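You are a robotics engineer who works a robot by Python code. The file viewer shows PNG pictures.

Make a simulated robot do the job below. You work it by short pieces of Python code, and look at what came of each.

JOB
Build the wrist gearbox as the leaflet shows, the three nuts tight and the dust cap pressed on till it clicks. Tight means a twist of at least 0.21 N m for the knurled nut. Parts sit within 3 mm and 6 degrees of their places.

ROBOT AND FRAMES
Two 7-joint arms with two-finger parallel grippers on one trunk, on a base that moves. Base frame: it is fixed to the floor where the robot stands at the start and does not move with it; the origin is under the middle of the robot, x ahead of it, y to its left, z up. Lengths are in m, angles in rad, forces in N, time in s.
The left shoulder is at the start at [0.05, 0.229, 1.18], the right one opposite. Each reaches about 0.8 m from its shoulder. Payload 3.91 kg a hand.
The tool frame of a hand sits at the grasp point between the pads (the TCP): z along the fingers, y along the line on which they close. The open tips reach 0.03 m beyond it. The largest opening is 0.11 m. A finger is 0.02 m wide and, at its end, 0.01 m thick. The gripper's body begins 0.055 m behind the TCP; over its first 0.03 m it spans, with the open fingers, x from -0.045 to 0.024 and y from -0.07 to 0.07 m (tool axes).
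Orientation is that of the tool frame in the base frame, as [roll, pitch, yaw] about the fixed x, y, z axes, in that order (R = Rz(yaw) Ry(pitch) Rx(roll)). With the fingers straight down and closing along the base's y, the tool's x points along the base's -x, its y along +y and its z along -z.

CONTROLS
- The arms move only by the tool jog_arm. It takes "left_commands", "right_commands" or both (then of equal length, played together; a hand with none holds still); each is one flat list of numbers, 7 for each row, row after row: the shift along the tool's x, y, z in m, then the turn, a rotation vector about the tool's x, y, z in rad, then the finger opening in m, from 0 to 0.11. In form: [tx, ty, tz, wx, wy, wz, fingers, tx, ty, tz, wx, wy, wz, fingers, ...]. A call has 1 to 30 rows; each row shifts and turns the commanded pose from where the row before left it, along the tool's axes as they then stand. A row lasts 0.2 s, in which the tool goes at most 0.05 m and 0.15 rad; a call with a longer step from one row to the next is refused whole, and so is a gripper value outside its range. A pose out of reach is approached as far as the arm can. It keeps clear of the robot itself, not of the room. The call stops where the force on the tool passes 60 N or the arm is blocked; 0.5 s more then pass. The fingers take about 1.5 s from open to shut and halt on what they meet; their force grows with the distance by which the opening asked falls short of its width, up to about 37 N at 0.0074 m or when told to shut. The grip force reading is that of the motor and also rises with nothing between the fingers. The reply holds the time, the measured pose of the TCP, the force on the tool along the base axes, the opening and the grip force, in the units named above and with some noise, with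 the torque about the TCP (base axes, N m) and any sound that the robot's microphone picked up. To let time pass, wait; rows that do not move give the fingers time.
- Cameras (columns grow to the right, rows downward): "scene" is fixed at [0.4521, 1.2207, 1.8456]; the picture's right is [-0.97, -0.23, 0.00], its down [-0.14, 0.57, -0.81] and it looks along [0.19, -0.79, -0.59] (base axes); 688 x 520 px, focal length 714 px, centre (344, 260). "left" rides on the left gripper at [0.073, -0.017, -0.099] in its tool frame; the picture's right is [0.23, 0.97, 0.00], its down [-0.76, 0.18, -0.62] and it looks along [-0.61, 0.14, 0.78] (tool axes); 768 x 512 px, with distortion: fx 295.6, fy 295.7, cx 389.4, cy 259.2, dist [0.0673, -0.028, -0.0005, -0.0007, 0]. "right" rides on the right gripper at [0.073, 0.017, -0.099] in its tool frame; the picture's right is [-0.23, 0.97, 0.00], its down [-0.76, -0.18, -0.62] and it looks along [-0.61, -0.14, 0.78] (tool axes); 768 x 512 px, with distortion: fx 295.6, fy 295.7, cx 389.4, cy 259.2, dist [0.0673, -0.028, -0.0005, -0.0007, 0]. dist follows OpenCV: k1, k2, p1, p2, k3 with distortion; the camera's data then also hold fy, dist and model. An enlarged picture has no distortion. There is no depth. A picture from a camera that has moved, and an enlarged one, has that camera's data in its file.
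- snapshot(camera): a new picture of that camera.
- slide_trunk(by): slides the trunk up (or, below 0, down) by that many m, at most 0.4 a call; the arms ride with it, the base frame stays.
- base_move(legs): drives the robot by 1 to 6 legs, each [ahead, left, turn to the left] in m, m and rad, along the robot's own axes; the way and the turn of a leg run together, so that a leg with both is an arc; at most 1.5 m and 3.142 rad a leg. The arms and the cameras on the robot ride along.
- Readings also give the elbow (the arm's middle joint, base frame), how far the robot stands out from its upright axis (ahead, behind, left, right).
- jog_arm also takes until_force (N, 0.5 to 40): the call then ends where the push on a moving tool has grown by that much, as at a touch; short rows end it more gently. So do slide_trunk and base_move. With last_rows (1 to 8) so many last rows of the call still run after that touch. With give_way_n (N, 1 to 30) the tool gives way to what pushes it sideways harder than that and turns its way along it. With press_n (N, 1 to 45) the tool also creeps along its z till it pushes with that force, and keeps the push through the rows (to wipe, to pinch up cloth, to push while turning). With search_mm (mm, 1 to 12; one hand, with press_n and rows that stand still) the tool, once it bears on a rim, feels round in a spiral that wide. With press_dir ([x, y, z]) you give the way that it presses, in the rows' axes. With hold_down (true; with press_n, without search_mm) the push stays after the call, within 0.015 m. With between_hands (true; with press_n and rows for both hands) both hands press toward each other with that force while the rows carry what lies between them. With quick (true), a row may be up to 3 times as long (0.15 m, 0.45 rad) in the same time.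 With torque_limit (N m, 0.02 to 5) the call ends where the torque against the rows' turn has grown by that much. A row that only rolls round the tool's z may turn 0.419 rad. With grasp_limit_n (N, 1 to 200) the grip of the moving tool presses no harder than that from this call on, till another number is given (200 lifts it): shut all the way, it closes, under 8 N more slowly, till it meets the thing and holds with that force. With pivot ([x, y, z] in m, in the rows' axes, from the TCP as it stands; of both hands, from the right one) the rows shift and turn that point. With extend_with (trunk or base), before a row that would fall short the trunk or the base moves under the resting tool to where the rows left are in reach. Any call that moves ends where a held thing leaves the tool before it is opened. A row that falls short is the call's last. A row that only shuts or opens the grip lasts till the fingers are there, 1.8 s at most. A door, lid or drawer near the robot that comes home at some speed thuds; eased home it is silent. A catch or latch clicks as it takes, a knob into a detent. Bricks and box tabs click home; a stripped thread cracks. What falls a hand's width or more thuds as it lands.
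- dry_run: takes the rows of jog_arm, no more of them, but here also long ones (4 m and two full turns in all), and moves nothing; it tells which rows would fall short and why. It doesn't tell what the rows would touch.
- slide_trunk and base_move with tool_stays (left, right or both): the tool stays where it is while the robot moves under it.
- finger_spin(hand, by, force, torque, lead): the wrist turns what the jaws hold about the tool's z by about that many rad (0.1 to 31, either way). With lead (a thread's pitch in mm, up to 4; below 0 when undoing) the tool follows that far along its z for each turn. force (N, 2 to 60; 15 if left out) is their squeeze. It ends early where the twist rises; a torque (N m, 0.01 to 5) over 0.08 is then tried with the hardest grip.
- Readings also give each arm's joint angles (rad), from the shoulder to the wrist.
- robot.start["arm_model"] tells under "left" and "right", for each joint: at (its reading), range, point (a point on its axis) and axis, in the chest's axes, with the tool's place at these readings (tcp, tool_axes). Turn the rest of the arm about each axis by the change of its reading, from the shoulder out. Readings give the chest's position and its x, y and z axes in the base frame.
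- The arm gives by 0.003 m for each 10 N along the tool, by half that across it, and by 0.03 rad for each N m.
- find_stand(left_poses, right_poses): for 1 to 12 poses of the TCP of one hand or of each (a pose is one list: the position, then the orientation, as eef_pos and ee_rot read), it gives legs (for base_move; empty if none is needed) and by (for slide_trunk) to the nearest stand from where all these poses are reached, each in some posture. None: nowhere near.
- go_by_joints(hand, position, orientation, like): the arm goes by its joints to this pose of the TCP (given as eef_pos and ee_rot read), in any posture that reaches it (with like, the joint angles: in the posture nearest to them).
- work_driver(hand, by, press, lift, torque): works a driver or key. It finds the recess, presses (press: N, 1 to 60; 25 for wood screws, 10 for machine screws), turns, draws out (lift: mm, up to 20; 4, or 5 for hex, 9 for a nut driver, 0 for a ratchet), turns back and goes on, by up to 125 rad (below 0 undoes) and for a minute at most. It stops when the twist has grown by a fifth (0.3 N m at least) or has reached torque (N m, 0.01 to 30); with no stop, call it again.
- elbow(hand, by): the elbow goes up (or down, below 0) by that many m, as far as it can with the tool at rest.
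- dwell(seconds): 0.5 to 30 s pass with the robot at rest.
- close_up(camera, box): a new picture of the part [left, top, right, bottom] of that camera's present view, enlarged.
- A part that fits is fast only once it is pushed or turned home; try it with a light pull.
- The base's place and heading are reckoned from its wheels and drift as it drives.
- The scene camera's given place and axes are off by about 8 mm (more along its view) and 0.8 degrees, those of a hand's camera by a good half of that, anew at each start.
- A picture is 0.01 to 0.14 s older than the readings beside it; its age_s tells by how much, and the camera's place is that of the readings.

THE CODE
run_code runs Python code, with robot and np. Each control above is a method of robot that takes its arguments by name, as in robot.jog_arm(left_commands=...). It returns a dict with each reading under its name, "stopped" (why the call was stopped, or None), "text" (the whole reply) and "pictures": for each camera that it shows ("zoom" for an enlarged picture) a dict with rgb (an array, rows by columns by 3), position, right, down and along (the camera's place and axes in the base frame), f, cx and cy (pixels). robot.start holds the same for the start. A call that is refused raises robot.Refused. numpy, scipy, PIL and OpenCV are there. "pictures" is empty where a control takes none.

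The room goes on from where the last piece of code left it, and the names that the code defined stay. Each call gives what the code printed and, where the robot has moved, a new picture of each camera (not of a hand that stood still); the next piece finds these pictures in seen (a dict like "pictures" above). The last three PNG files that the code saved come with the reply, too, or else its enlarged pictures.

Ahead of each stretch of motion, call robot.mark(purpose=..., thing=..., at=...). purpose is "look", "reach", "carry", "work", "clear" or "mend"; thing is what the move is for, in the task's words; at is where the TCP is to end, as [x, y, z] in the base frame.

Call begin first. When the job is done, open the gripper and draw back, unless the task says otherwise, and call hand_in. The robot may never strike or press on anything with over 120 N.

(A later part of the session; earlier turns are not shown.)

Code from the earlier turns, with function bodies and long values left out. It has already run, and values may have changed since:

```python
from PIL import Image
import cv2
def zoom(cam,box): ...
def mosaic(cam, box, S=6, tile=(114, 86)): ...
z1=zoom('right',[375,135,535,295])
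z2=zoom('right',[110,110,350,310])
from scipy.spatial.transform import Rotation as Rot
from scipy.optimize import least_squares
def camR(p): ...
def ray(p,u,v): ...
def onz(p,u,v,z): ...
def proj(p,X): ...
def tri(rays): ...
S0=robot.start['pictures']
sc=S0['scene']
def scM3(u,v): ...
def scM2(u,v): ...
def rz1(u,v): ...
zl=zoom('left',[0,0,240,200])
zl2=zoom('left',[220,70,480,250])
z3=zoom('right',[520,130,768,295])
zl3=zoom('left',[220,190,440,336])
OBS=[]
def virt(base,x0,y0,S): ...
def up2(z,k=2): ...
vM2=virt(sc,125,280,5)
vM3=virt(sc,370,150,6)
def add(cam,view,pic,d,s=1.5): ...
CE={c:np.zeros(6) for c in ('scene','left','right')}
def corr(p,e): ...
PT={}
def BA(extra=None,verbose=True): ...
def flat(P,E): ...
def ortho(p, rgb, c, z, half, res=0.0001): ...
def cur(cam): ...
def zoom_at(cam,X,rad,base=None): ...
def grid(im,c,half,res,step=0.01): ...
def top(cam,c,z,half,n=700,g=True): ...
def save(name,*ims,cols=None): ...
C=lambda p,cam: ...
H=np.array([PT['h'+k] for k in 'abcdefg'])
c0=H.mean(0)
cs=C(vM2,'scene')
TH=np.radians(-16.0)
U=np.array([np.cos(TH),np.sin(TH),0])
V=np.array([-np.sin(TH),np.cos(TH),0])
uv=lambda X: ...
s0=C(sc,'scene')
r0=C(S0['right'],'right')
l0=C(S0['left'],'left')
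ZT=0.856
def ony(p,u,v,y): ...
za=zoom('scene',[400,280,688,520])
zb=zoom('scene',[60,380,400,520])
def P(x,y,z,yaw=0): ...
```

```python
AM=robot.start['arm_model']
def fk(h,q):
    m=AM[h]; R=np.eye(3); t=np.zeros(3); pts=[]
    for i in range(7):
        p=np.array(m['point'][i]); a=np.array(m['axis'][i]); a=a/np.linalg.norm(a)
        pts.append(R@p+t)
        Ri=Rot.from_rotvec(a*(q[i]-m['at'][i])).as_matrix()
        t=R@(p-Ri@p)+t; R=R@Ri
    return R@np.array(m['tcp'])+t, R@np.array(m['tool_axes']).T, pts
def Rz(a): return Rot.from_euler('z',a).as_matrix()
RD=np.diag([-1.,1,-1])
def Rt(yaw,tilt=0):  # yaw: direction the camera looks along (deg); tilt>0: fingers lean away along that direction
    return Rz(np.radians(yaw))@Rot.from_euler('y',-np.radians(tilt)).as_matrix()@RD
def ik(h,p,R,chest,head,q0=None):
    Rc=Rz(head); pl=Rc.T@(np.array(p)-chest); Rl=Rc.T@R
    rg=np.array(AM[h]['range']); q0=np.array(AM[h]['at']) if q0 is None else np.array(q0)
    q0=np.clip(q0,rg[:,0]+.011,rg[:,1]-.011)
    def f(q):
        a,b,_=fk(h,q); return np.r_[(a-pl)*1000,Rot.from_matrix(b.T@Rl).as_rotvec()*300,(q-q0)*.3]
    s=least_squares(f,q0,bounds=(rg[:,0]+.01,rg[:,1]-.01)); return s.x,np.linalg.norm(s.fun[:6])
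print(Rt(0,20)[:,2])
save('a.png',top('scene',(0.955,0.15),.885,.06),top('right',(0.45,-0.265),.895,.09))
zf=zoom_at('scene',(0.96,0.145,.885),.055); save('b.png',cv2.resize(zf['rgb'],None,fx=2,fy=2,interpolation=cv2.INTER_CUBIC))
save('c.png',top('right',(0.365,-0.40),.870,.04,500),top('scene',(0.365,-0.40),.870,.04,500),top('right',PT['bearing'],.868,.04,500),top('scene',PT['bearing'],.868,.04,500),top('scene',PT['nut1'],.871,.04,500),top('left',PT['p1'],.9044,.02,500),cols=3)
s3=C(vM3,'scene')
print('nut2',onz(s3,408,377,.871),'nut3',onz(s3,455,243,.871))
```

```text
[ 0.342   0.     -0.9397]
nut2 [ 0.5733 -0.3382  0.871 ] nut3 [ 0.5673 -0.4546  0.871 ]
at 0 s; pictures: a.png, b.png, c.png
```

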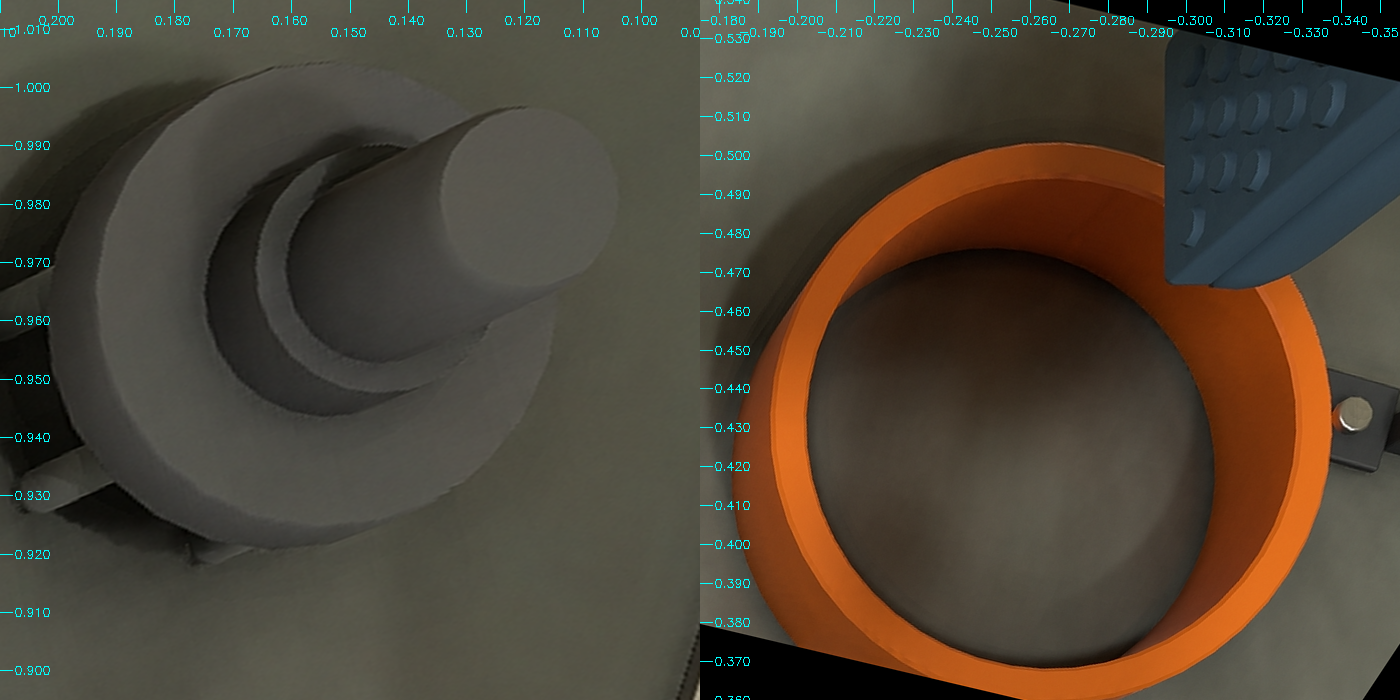

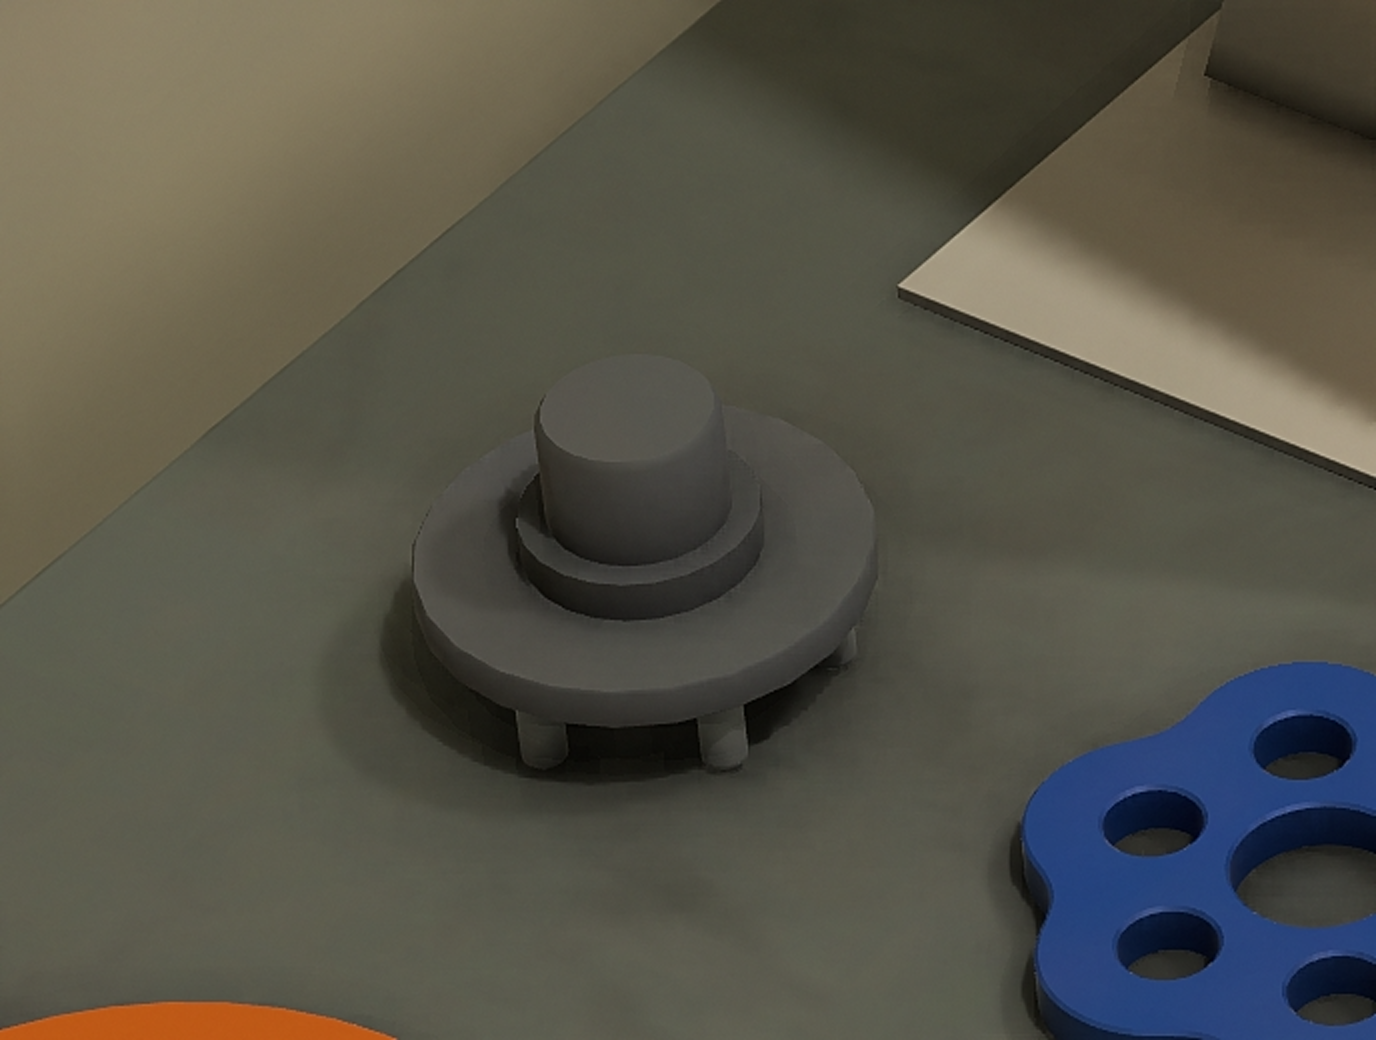

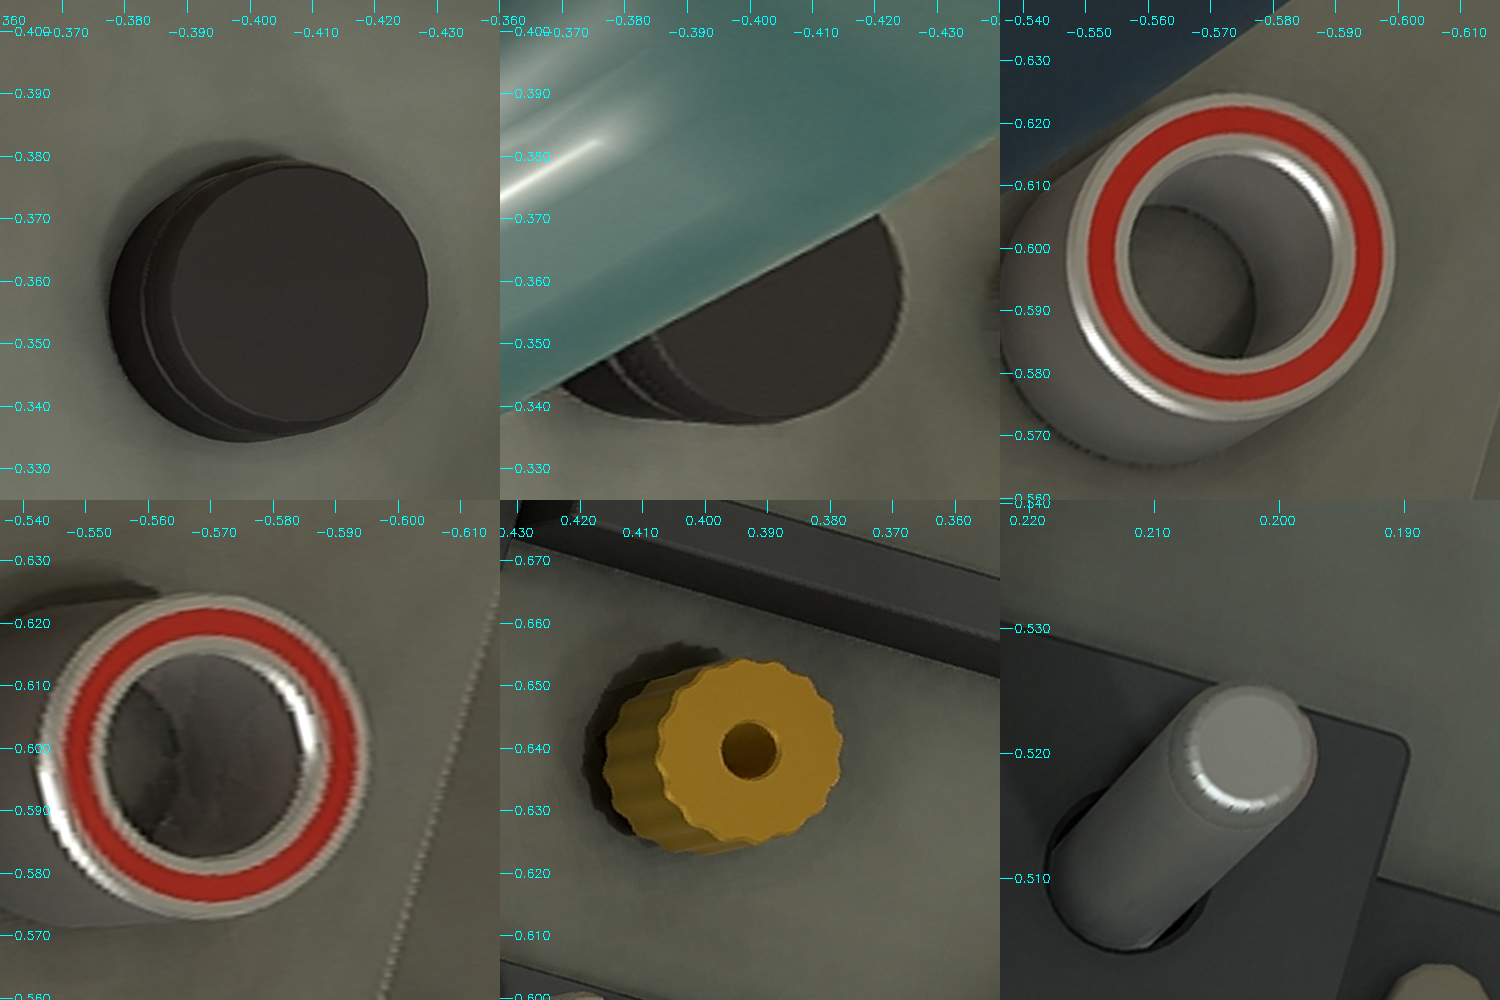

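```python
key=[('left','p1',(.520,.202,.915),-16,0),('left','p7',(.590,.4456,.915),-16,0),('left','hf',(.526,-.072,.92),-16,0),('left','he',(.489,-.039,.92),-16,0),
('left','grey',(.825,.38,.89),0,0),('left','blue',(.832,.1855,.89),-16,0),('left','flange20',(.962,.152,.93),-10,20),('left','flange30',(.962,.152,.93),-10,30),('left','fl_place',(.541,-.018,.95),-30,25),
('left','cover',(.922,.28,.89),39,0),('left','coverC',(.48,-.077,.95),44,0),('left','coverB',(.52,.064,.95),-76,0),
('right','bearing',(.6,-.573,.89),-40,0),('right','ycam',(.352,-.482,.89),-30,0),('right','mid',(.541,-.018,.93),20,0),('right','studA',(.6235,-.0415,.96),10,0),('right','studC',(.48,-.077,.96),10,0),('right','studB',(.52,.066,.96),30,0),('right','ring',(.432,-.33,.91),-16,0)]
for (u0,v0,hd,cz) in [(.15,.13,-16,1.18),(.19,.13,-16,1.18),(.19,.12,-16,1.23),(.2,.10,-22,1.2)]:
    ch=u0*U+v0*V+[0,0,cz]; print('stand',u0,v0,hd,cz,ch)
    for h,n,p,yw,tl in key:
        q,e=ik(h,p,Rt(yw,tl),ch,np.radians(hd)); el=Rz(np.radians(hd))@fk(h,q)[2][3]+ch
        print('  ',h[0],n,round(e,1),np.round(q,2),np.round(el,2))
```

```text
stand 0.15 0.13 -16 1.18 [0.18   0.0836 1.18  ]
   l p1 0.0 [ 1.18  1.08 -1.47  2.41 -1.88  1.54 -1.82] [0.51 0.5  1.12]
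   l p7 0.0 [ 1.39  1.75 -1.68  2.07 -1.68  1.31 -2.81] [0.34 0.6  1.18]
   l hf 0.0 [ 1.26  0.11 -1.47  1.68 -1.87  1.67 -1.61] [0.58 0.22 1.09]
   l he 0.0 [ 1.22  0.18 -1.47  1.89 -1.89  1.71 -1.48] [0.58 0.25 1.07]
   l grey 0.0 [ 1.27  0.94 -1.39  1.03 -1.69  1.43 -2.78] [0.54 0.47 1.12]
   l blue 0.0 [ 1.32  0.55 -1.42  0.96 -1.76  1.47 -2.74] [0.59 0.36 1.12]
   l flange20 11.3 [ 1.46  0.17 -1.63  0.19 -1.57  1.08 -2.99] [0.6  0.24 1.14]
   l flange30 0.0 [ 1.39  0.35 -1.44  0.58 -1.92  0.97 -2.74] [0.6  0.29 1.13]
   l fl_place 0.0 [ 1.22  0.35 -1.47  2.14 -2.3   1.69 -1.7 ] [0.59 0.3  1.08]
   l cover 23.2 [ 1.39  0.32 -1.36  0.13 -1.75  1.38 -2.38] [0.6  0.29 1.13]
   l coverC 0.0 [ 1.2   0.04 -1.37  1.78 -1.9   1.82 -0.43] [0.57 0.2  1.07]
   l coverB 0.0 [ 1.33  0.55 -1.47  2.16 -1.76  1.66 -2.6 ] [0.59 0.36 1.12]
   r bearing 2.9 [ 1.38  0.55 -1.48  0.13  1.55 -1.4  -0.01] [ 0.38 -0.36  1.13]
   r ycam 0.0 [ 1.38  1.66 -1.72  1.87  1.48 -1.24  0.47] [ 0.07 -0.45  1.18]
   r mid 0.0 [ 1.45  0.29 -1.63  1.83  1.43 -1.51  0.93] [ 0.44 -0.3   1.14]
   r studA 0.0 [ 1.5   0.23 -1.58  1.51  1.51 -1.54  0.83] [ 0.44 -0.28  1.16]
   r studC 0.0 [ 1.45  0.54 -1.55  2.15  1.46 -1.59  1.15] [ 0.39 -0.36  1.15]
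   r studB 0.0 [ 1.51  0.04 -1.61  1.77  1.5  -1.55  0.93] [ 0.46 -0.23  1.16]
   r ring 0.0 [ 1.36  1.34 -1.62  2.13  1.39 -1.38  0.8 ] [ 0.17 -0.46  1.16]
stand 0.19 0.13 -16 1.18 [0.2185 0.0726 1.18  ]
   l p1 9.4 [ 1.94  0.96 -2.34  2.5  -1.81  1.13 -1.63] [0.57 0.46 1.24]
   l p7 0.0 [ 1.43  1.88 -1.74  2.18 -1.71  1.3  -2.83] [0.34 0.59 1.19]
   l hf 0.0 [ 1.23  0.11 -1.48  1.81 -1.89  1.7  -1.48] [0.62 0.21 1.08]
   l he 0.0 [ 1.18  0.17 -1.48  2.   -1.92  1.75 -1.35] [0.61 0.23 1.06]
   l grey 0.0 [ 1.24  1.09 -1.41  1.27 -1.68  1.41 -2.69] [0.55 0.49 1.13]
   l blue 0.0 [ 1.29  0.69 -1.41  1.23 -1.77  1.47 -2.61] [0.61 0.39 1.11]
   l flange20 0.0 [ 1.4   0.43 -1.42  0.73 -1.87  1.18 -2.71] [0.64 0.31 1.13]
   l flange30 0.0 [ 1.34  0.55 -1.42  0.98 -2.04  1.05 -2.53] [0.63 0.35 1.12]
   l fl_place 0.0 [ 1.19  0.32 -1.49  2.25 -2.32  1.77 -1.59] [0.62 0.28 1.07]
   l cover 0.0 [ 1.35  0.52 -1.39  0.51 -1.73  1.44 -2.21] [0.63 0.34 1.12]
   l coverC 0.0 [ 1.16  0.02 -1.37  1.9  -1.92  1.87 -0.31] [0.6  0.19 1.06]
   l coverB 0.0 [ 1.31  0.55 -1.48  2.28 -1.77  1.68 -2.47] [0.63 0.34 1.11]
   r bearing 0.0 [ 1.35  0.9  -1.53  0.77  1.57 -1.38  0.29] [ 0.34 -0.44  1.14]
   r ycam 0.0 [ 1.4   1.79 -1.77  1.98  1.45 -1.22  0.46] [ 0.07 -0.44  1.18]
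   r mid 0.0 [ 1.44  0.29 -1.64  1.97  1.41 -1.52  1.06] [ 0.47 -0.31  1.14]
   r studA 0.0 [ 1.49  0.27 -1.58  1.68  1.49 -1.55  0.96] [ 0.48 -0.3   1.16]
   r studC 0.0 [ 1.43  0.54 -1.56  2.28  1.44 -1.6   1.29] [ 0.43 -0.37  1.14]
   r studB 0.0 [ 1.5   0.02 -1.61  1.89  1.49 -1.55  1.06] [ 0.5  -0.23  1.16]
   r ring 0.0 [ 1.36  1.44 -1.65  2.27  1.36 -1.36  0.84] [ 0.17 -0.47  1.17]
stand 0.19 0.12 -16 1.23 [0.2157 0.063  1.23  ]
   l p1 0.0 [ 1.02  1.15 -1.57  2.47 -2.11  1.44 -1.78] [0.52 0.5  1.15]
   l p7 0.0 [ 1.33  1.82 -1.83  2.09 -1.77  1.12 -2.83] [0.36 0.58 1.24]
   l hf 0.0 [ 1.12  0.15 -1.52  1.79 -2.01  1.65 -1.53] [0.6  0.22 1.09]
   l he 0.0 [ 1.06  0.21 -1.52  1.98 -2.06  1.7  -1.42] [0.6  0.24 1.08]
   l grey 0.0 [ 1.16  1.04 -1.42  1.16 -1.68  1.3  -2.74] [0.55 0.47 1.16]
   l blue 0.0 [ 1.21  0.67 -1.44  1.15 -1.79  1.37 -2.66] [0.61 0.37 1.14]
   l flange20 0.0 [ 1.32  0.39 -1.43  0.62 -1.86  1.08 -2.78] [0.63 0.29 1.16]
   l flange30 0.0 [ 1.27  0.53 -1.43  0.9  -2.05  0.94 -2.56] [0.62 0.33 1.15]
   l fl_place 0.0 [ 1.07  0.38 -1.56  2.22 -2.48  1.69 -1.64] [0.6  0.29 1.09]
   l cover 2.1 [ 1.3   0.35 -1.38  0.13 -1.7   1.33 -2.41] [0.63 0.27 1.15]
   l coverC 0.0 [ 0.98  0.06 -1.38  1.89 -2.11  1.87 -0.4 ] [0.58 0.2  1.06]
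   l coverB 0.0 [ 1.21  0.59 -1.57  2.26 -1.93  1.61 -2.53] [0.61 0.35 1.14]
   r bearing 0.0 [ 1.26  0.84 -1.53  0.71  1.58 -1.29  0.28] [ 0.34 -0.44  1.16]
   r ycam 0.0 [ 1.29  1.71 -1.84  1.94  1.39 -1.05  0.52] [ 0.09 -0.46  1.23]
   r mid 0.0 [ 1.37  0.25 -1.73  1.89  1.31 -1.44  1.05] [ 0.47 -0.31  1.16]
   r studA 0.0 [ 1.43  0.23 -1.65  1.62  1.42 -1.47  0.95] [ 0.48 -0.3   1.18]
   r studC 0.0 [ 1.36  0.5  -1.68  2.23  1.3  -1.52  1.29] [ 0.43 -0.37  1.17]
   r studB 0.0 [ 1.43 -0.01 -1.71  1.82  1.4  -1.47  1.05] [ 0.5  -0.23  1.18]
   r ring 0.0 [ 1.26  1.37 -1.73  2.21  1.23 -1.25  0.91] [ 0.19 -0.48  1.2 ]
stand 0.2 0.1 -22 1.2 [0.2198 0.041  1.2   ]
   l p1 29.4 [ 1.99  1.25 -2.56  2.5  -1.93  1.13 -1.77] [0.56 0.46 1.23]
   l p7 0.0 [ 1.44  2.1  -1.84  2.12 -1.72  1.21 -2.99] [0.33 0.54 1.21]
   l hf 0.0 [ 1.14  0.32 -1.46  2.   -1.95  1.7  -1.41] [0.64 0.21 1.08]
   l he 0.0 [ 1.09  0.37 -1.47  2.18 -1.99  1.75 -1.29] [0.63 0.22 1.06]
   l grey 0.0 [ 1.2   1.3  -1.48  1.3  -1.6   1.29 -2.75] [0.55 0.47 1.16]
   l blue 0.0 [ 1.22  0.94 -1.42  1.37 -1.75  1.4  -2.61] [0.62 0.39 1.13]
   l flange20 0.0 [ 1.32  0.72 -1.39  0.97 -1.9   1.16 -2.65] [0.64 0.32 1.14]
   l flange30 0.0 [ 1.26  0.82 -1.39  1.17 -2.06  1.01 -2.48] [0.63 0.35 1.13]
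   l fl_place 0.0 [ 1.1   0.53 -1.5   2.41 -2.42  1.79 -1.54] [0.63 0.27 1.07]
   l cover 0.0 [ 1.26  0.81 -1.37  0.73 -1.7   1.4  -2.16] [0.63 0.35 1.13]
   l coverC 0.0 [ 1.03  0.2  -1.33  2.08 -1.99  1.91 -0.25] [0.62 0.17 1.05]
   l coverB 0.0 [ 1.24  0.79 -1.51  2.44 -1.85  1.64 -2.44] [0.63 0.34 1.13]
   r bearing 0.0 [ 1.34  0.73 -1.55  0.77  1.55 -1.35  0.36] [ 0.33 -0.46  1.14]
   r ycam 0.0 [ 1.32  1.6  -1.74  2.02  1.39 -1.19  0.59] [ 0.07 -0.48  1.19]
   r mid 0.0 [ 1.42  0.07 -1.7   1.81  1.4  -1.47  1.03] [ 0.46 -0.31  1.15]
   r studA 0.0 [ 1.48  0.04 -1.63  1.52  1.48 -1.51  0.92] [ 0.47 -0.3   1.17]
   r studC 0.0 [ 1.43  0.31 -1.63  2.16  1.4  -1.56  1.29] [ 0.43 -0.37  1.16]
   r studB 0.0 [ 1.49 -0.18 -1.67  1.72  1.48 -1.5   1.  ] [ 0.49 -0.23  1.17]
   r ring 0.0 [ 1.31  1.2  -1.66  2.23  1.29 -1.37  0.96] [ 0.19 -0.5   1.16]
at 0 s; pictures: none, as the robot has not moved
```

```python
LOG=[]
robot.mark(purpose="reach",thing="pins",at=[0.52,0.20,0.93])
r=robot.base_move(legs=[[0.162,0.109,-0.279]]); LOG.append(r)
print(r['text'])
for k,p in r['pictures'].items(): print(k,p['position'],p['along'])
```

```text
clock: 1.9
left_eef_pos: [0.7259, 0.2806, 1.1471]
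left_ee_rot: [-3.141, -0.001, 2.862]
left_contact_force: [-0.4, 0.3, -0.2]
left_wrist_torque: [0.0, 0.03, -0.02]
left_gripper_width: 0.1099
left_finger_force: 0.0
left_joint angles: [1.691, 0.979, -1.232, 1.55, -1.506, 2.011, -2.543]
left_elbow: [0.5369, 0.4749, 1.2085]
right_eef_pos: [0.4839, -0.0888, 1.2126]
right_ee_rot: [-3.141, 0.0, 2.863]
right_contact_force: [-0.4, 0.4, -0.4]
right_wrist_torque: [-0.05, 0.04, -0.03]
right_gripper_width: 0.11
right_finger_force: 0.1
right_joint angles: [1.885, 0.471, -1.169, 1.862, 2.032, -1.983, 1.546]
right_elbow: [0.3853, -0.3448, 1.2729]
trunk travel left (down, up): [-0.4, 0.103]
robot x, y, heading: [0.1777, 0.0874, -0.281]
stands out: [0.52, 0.295, 0.543, 0.419]
chest position: [0.1769, 0.0846, 1.18]
chest axes: [[0.9611, -0.2762, -0.0005], [0.2762, 0.9611, -0.0002], [0.0005, 0.0001, 1.0]]
at 2 s; pictures: scene, right, left
```

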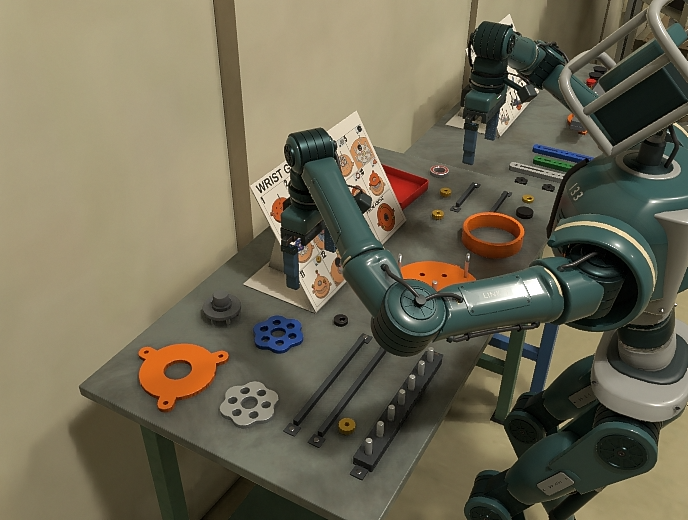

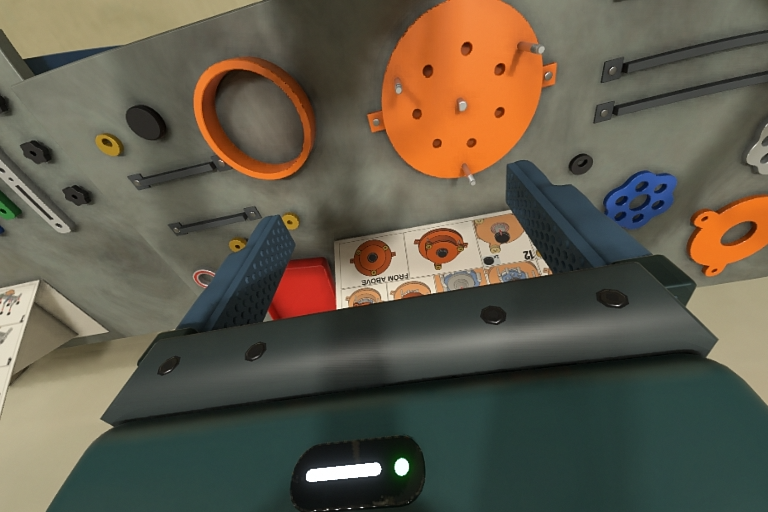

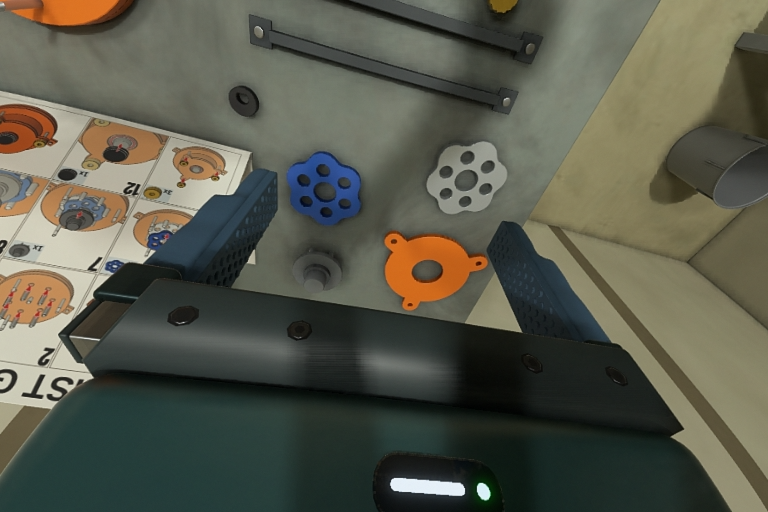

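```python
for k,p in seen.items(): print(k,p['position'],p['along'],p['right'])
a=zoom('left',[0,90,255,260]); b=zoom('right',[330,205,560,310])
save('a.png',cv2.resize(a['rgb'][::-1,::-1],None,fx=2,fy=2,interpolation=cv2.INTER_CUBIC))
save('b.png',cv2.resize(b['rgb'][::-1,::-1],None,fx=2,fy=2,interpolation=cv2.INTER_CUBIC))
save('c.png',top('right',c0,.8766,.11),top('left',(.962,.15),.885,.06))
```

```text
scene [0.4521 1.2207 1.8456] [ 0.1891 -0.7883 -0.5855] [-0.9724 -0.2333  0.    ]
right [ 0.4195 -0.0538  1.3138] [ 0.5431 -0.3048 -0.7824] [ 0.4879  0.8729 -0.0014]
left [0.6475 0.2828 1.2469] [ 0.6218 -0.0317 -0.7825] [ 0.0506  0.9987 -0.0003]
at 2 s; pictures: a.png, b.png, c.png
```

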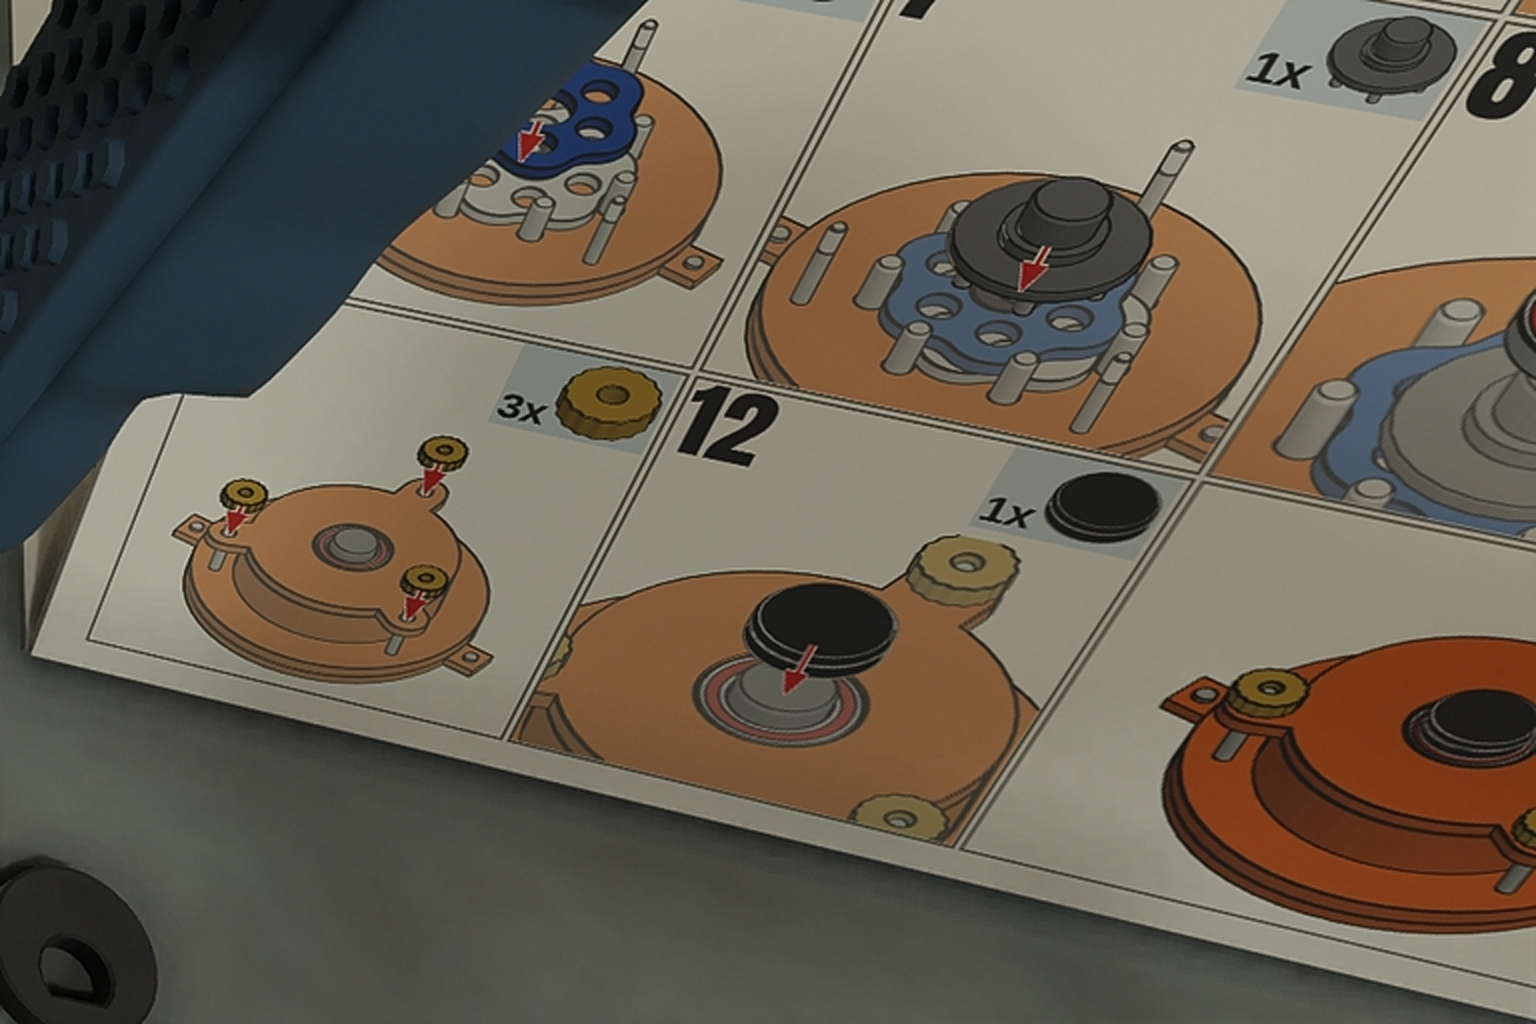

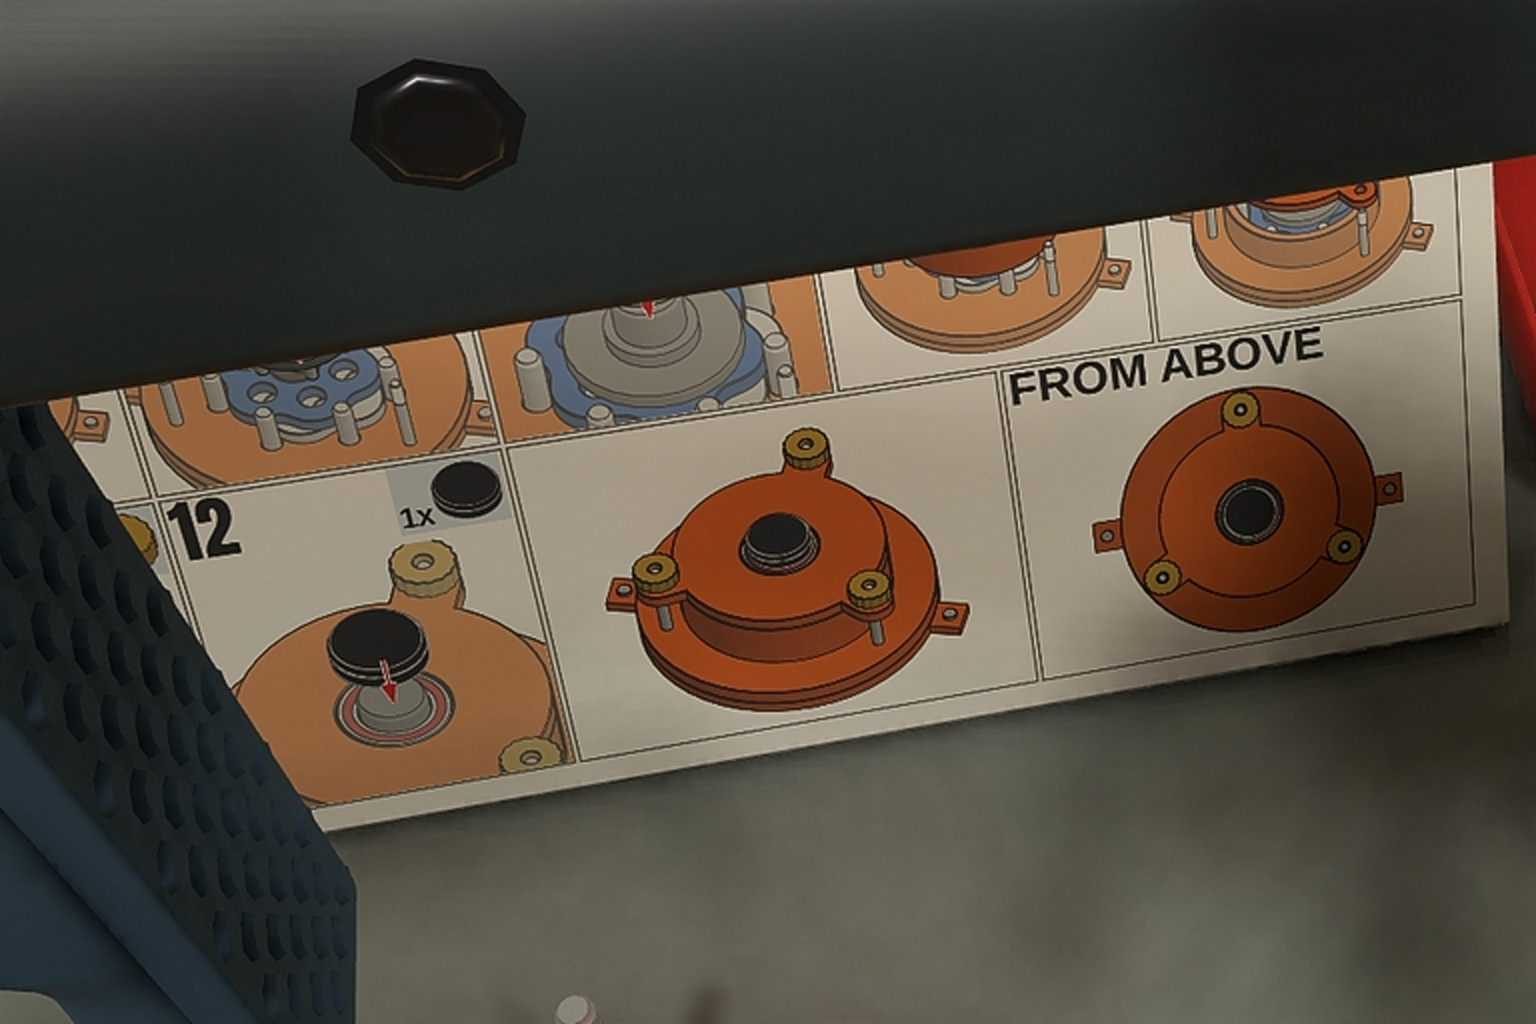

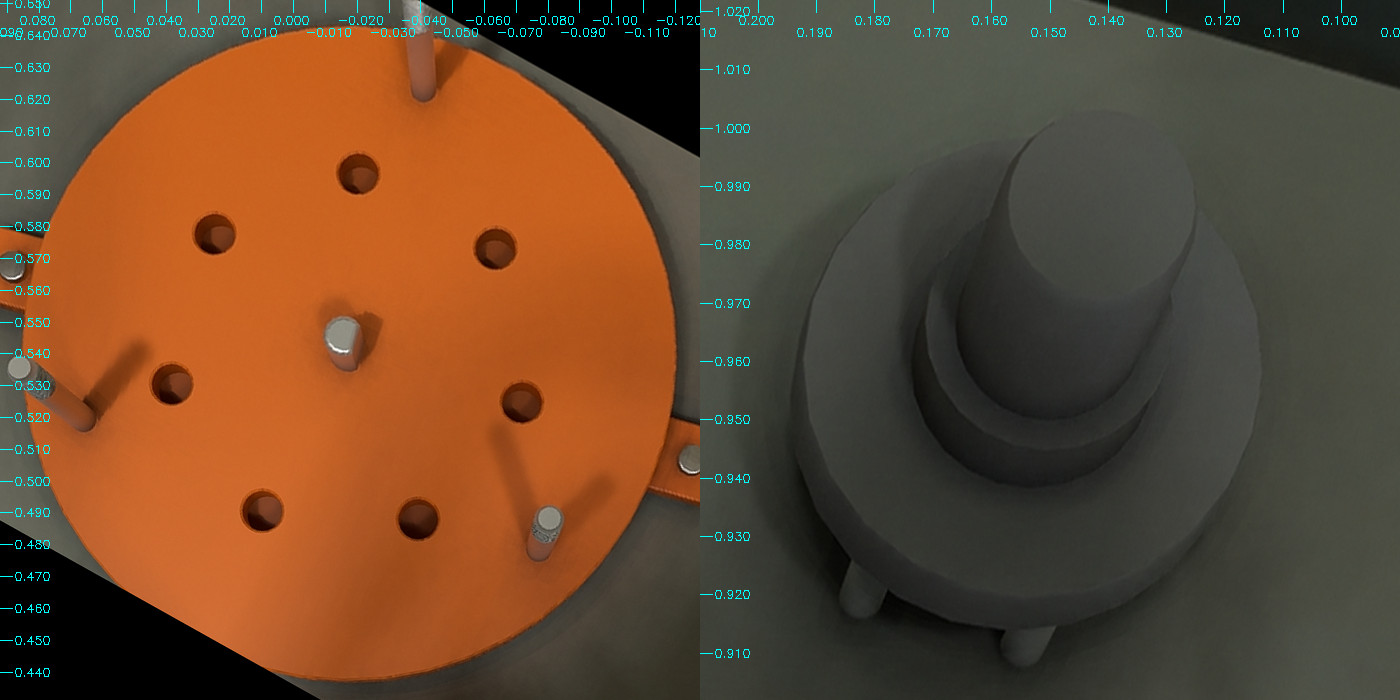

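```python
from scipy.ndimage import map_coordinates, gaussian_filter
def circ(p,rgb,X,r,search=0.003,tol=0.0007,arc=None,fixr=False):
    half=r+search+tol+0.001; res=max(half/110,0.00005)
    im=ortho(p,rgb,X,X[2],half,res).astype(np.float32); n=im.shape[0]; m=(n-1)/2
    im=gaussian_filter(np.sqrt(im+4),(1.2,1.2,0)); gy,gx=np.gradient(im,axis=(0,1))
    th=np.linspace(0,2*np.pi,90,endpoint=False) if arc is None else np.radians(np.linspace(arc[0],arc[1],70))
    dv,du=-np.cos(th),-np.sin(th)   # th: world angle
    S=int(search/res); rp=r/res
    best=np.zeros((2*S+1,2*S+1))
    for a,b in zip(du,dv):
        iu=int(round(m+a*rp)); iv=int(round(m+b*rp))
        g=gx[iv-S:iv+S+1,iu-S:iu+S+1]*a+gy[iv-S:iv+S+1,iu-S:iu+S+1]*b
        best+=np.sqrt(np.linalg.norm(g,axis=2))
    j=np.unravel_index(np.argmax(gaussian_filter(best,1.5)),best.shape); cu,cv=m+j[1]-S,m+j[0]-S; rr=rp
    for it in range(3):
        t=np.arange(-tol/res,tol/res,0.25)*(1 if it<2 else .6); uu=cu+du[:,None]*(rr+t); vv=cv+dv[:,None]*(rr+t)
        G=np.sqrt(sum((map_coordinates(gx[...,k],[vv,uu],order=1)*du[:,None]+map_coordinates(gy[...,k],[vv,uu],order=1)*dv[:,None])**2 for k in range(3)))
        k=G.argmax(1); ok=(k>0)&(k<len(t)-1); i=np.arange(len(th))
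        pu,pv=uu[i,k][ok],vv[i,k][ok]
        if ok.sum()<15: return None
        s=least_squares(lambda x:np.r_[np.hypot(pu-x[0],pv-x[1])-x[2],(x[2]-rp)*(30 if fixr else 0)],[cu,cv,rr],loss='cauchy',f_scale=0.00012/res); cu,cv,rr=s.x
    inl=(np.abs(s.fun[:-1])*res<0.0002).sum()/len(th)
    Y=np.array([X[0]-(cv-m)*res,X[1]-(cu-m)*res,X[2]])
    vis=ortho(p,rgb,X,X[2],half,res).copy()
    for a in th[::3]: vis[int(round(np.clip(cv-np.cos(a)*rr,0,n-1))),int(round(np.clip(cu-np.sin(a)*rr,0,n-1)))]=(0,255,0)
    cv2.drawMarker(vis,(int(round(cu)),int(round(cv))),(0,255,0),0,7)
    return dict(X=Y,r=rr*res,inl=inl,vis=vis)
RAD={}
for k in 'abcdefg': RAD['h'+k]=.0065
for k in range(1,8): RAD['p%d'%k]=.0043; RAD['r%d'%k]=.0045
for k in range(1,7): RAD['g%d'%k]=.0088; RAD['b%d'%k]=.0088
for k in 'ABC': RAD['stud'+k]=.0032; RAD['c'+k]=.0049
RAD.update(rivL=.0045,rivR=.0045,nut1=.0045,nut2=.0045,nut3=.0045,bcam=.0147,ycam=.0147,bearing=.0236,cover=.0268,gc=.0157,bc=.0157,cap=.0205)
PT.update(studC=np.array([.4793,-.0775,.9388]),rivR=2*c0*[1,1,0]-PT['rivL']*[1,1,-1],cA=np.array([1.067,.302,.8652]),cB=np.array([.972,.417,.8652]),cC=np.array([.920,.278,.8652]),cover=np.array([.9864,.3325,.8652]),
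  gc=np.array([.8252,.3802,.8652]),bc=np.array([.8324,.1855,.8652]),r6=onz(cs,1201,284,.8611),nut2=np.array([.5733,-.3382,.871]),nut3=np.array([.5673,-.4546,.871]),cap=np.array([.358,-.409,.868]),bcam=np.array([.7190,.1135,.8645]),ycam=np.array([.3515,-.4835,.8645]),bearing=np.array([.599,-.573,.868]))
def look(cam,view,names,search=0.004,store=True,mininl=.5,s=0.35):
    b=cur(cam); out={}; vis=[]
    for n in names:
        X=PT[n]; u=proj(C(b,cam),X)[0]; Hh,Ww=b['rgb'].shape[:2]
        if not(8<u[0]<Ww-8 and 8<u[1]<Hh-8): continue
        zz=zoom_at(cam,X,RAD[n]+search+.002,b); pc=C(zz,cam)
        f=circ(pc,zz['rgb'],X,RAD[n],search)
        if f is None: continue
        v=cv2.resize(f['vis'],(220,220)); cv2.putText(v,'%s %.2f r%.1f'%(n,f['inl'],f['r']*1e3),(2,14),0,.5,(255,255,0)); vis.append(v)
        out[n]=f
        if store and f['inl']>=mininl:
            q={k:zz[k] for k in zz if k!='rgb'}; u=proj(pc,f['X'])[0]
            OBS.append((cam,view,q,n,u[0],u[1],s*zz['f']/b['f']*0.5))
    print(view,' '.join('%s(%.1f,%.1f)'%(n,*((f['X']-PT[n])[:2]*1e3)) for n,f in out.items()))
    return out,vis
HN=['h'+k for k in 'abcdefg']; PN=['p%d'%k for k in range(1,8)]
o1,v1=look('right','r1',HN+['studA','studB','studC','rivL','rivR','bcam','r5','r6','ycam','cap','cC','cover','bc','b1','b2'])
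o2,v2=look('left','l1',['r3','r4','r5','r6','bcam','g1','g2','g3','gc','b1','b2','bc','cA','cB','cC','cover'])
o3,v3=look('scene','s',['ycam','cap','bearing','nut2','nut3','cA','cB','cC','cover','gc','bc','bcam','r6'])
save('a.png',*v1,cols=7); save('b.png',*v2,cols=7); save('c.png',*v3,cols=7)
```

```text
r1 ha(-0.8,0.5) hb(-1.1,0.7) hc(-0.9,0.2) hd(-0.9,-0.1) he(-1.1,0.3) hf(-0.8,0.3) hg(-0.8,0.5) studA(-0.3,0.9) studB(-0.9,0.4) studC(-0.7,0.8) rivL(-0.9,0.9) rivR(-0.2,-0.1) bcam(-1.5,0.9) r5(-1.2,0.1) r6(-1.3,-0.5) ycam(-0.8,-1.6) cap(-0.8,-2.0) cC(-1.7,0.6) cover(-2.1,0.5) bc(-1.6,0.3) b1(-1.6,0.9) b2(-1.1,0.7)
l1 r3(-2.9,0.1) r4(-3.1,0.2) r6(-2.7,0.7) bcam(-3.6,1.2) g1(-4.0,0.2) g2(-4.0,-0.1) g3(-3.6,0.5) gc(-3.8,0.2) b1(-3.8,1.5) b2(-3.5,1.5) bc(-4.0,1.2) cA(-4.7,1.0) cB(-4.0,0.1) cC(-3.9,0.8) cover(-4.3,0.5)
s ycam(0.2,3.2) cap(0.3,1.5) bearing(-0.1,3.0) nut2(0.1,0.4) nut3(0.3,0.6) cA(0.0,0.0) cB(0.7,-0.2) cC(0.3,0.1) cover(0.3,-0.2) gc(0.1,0.0) bc(-0.1,-0.0) bcam(-0.5,0.1) r6(-0.1,-0.6)
at 2 s; pictures: a.png, b.png, c.png
```

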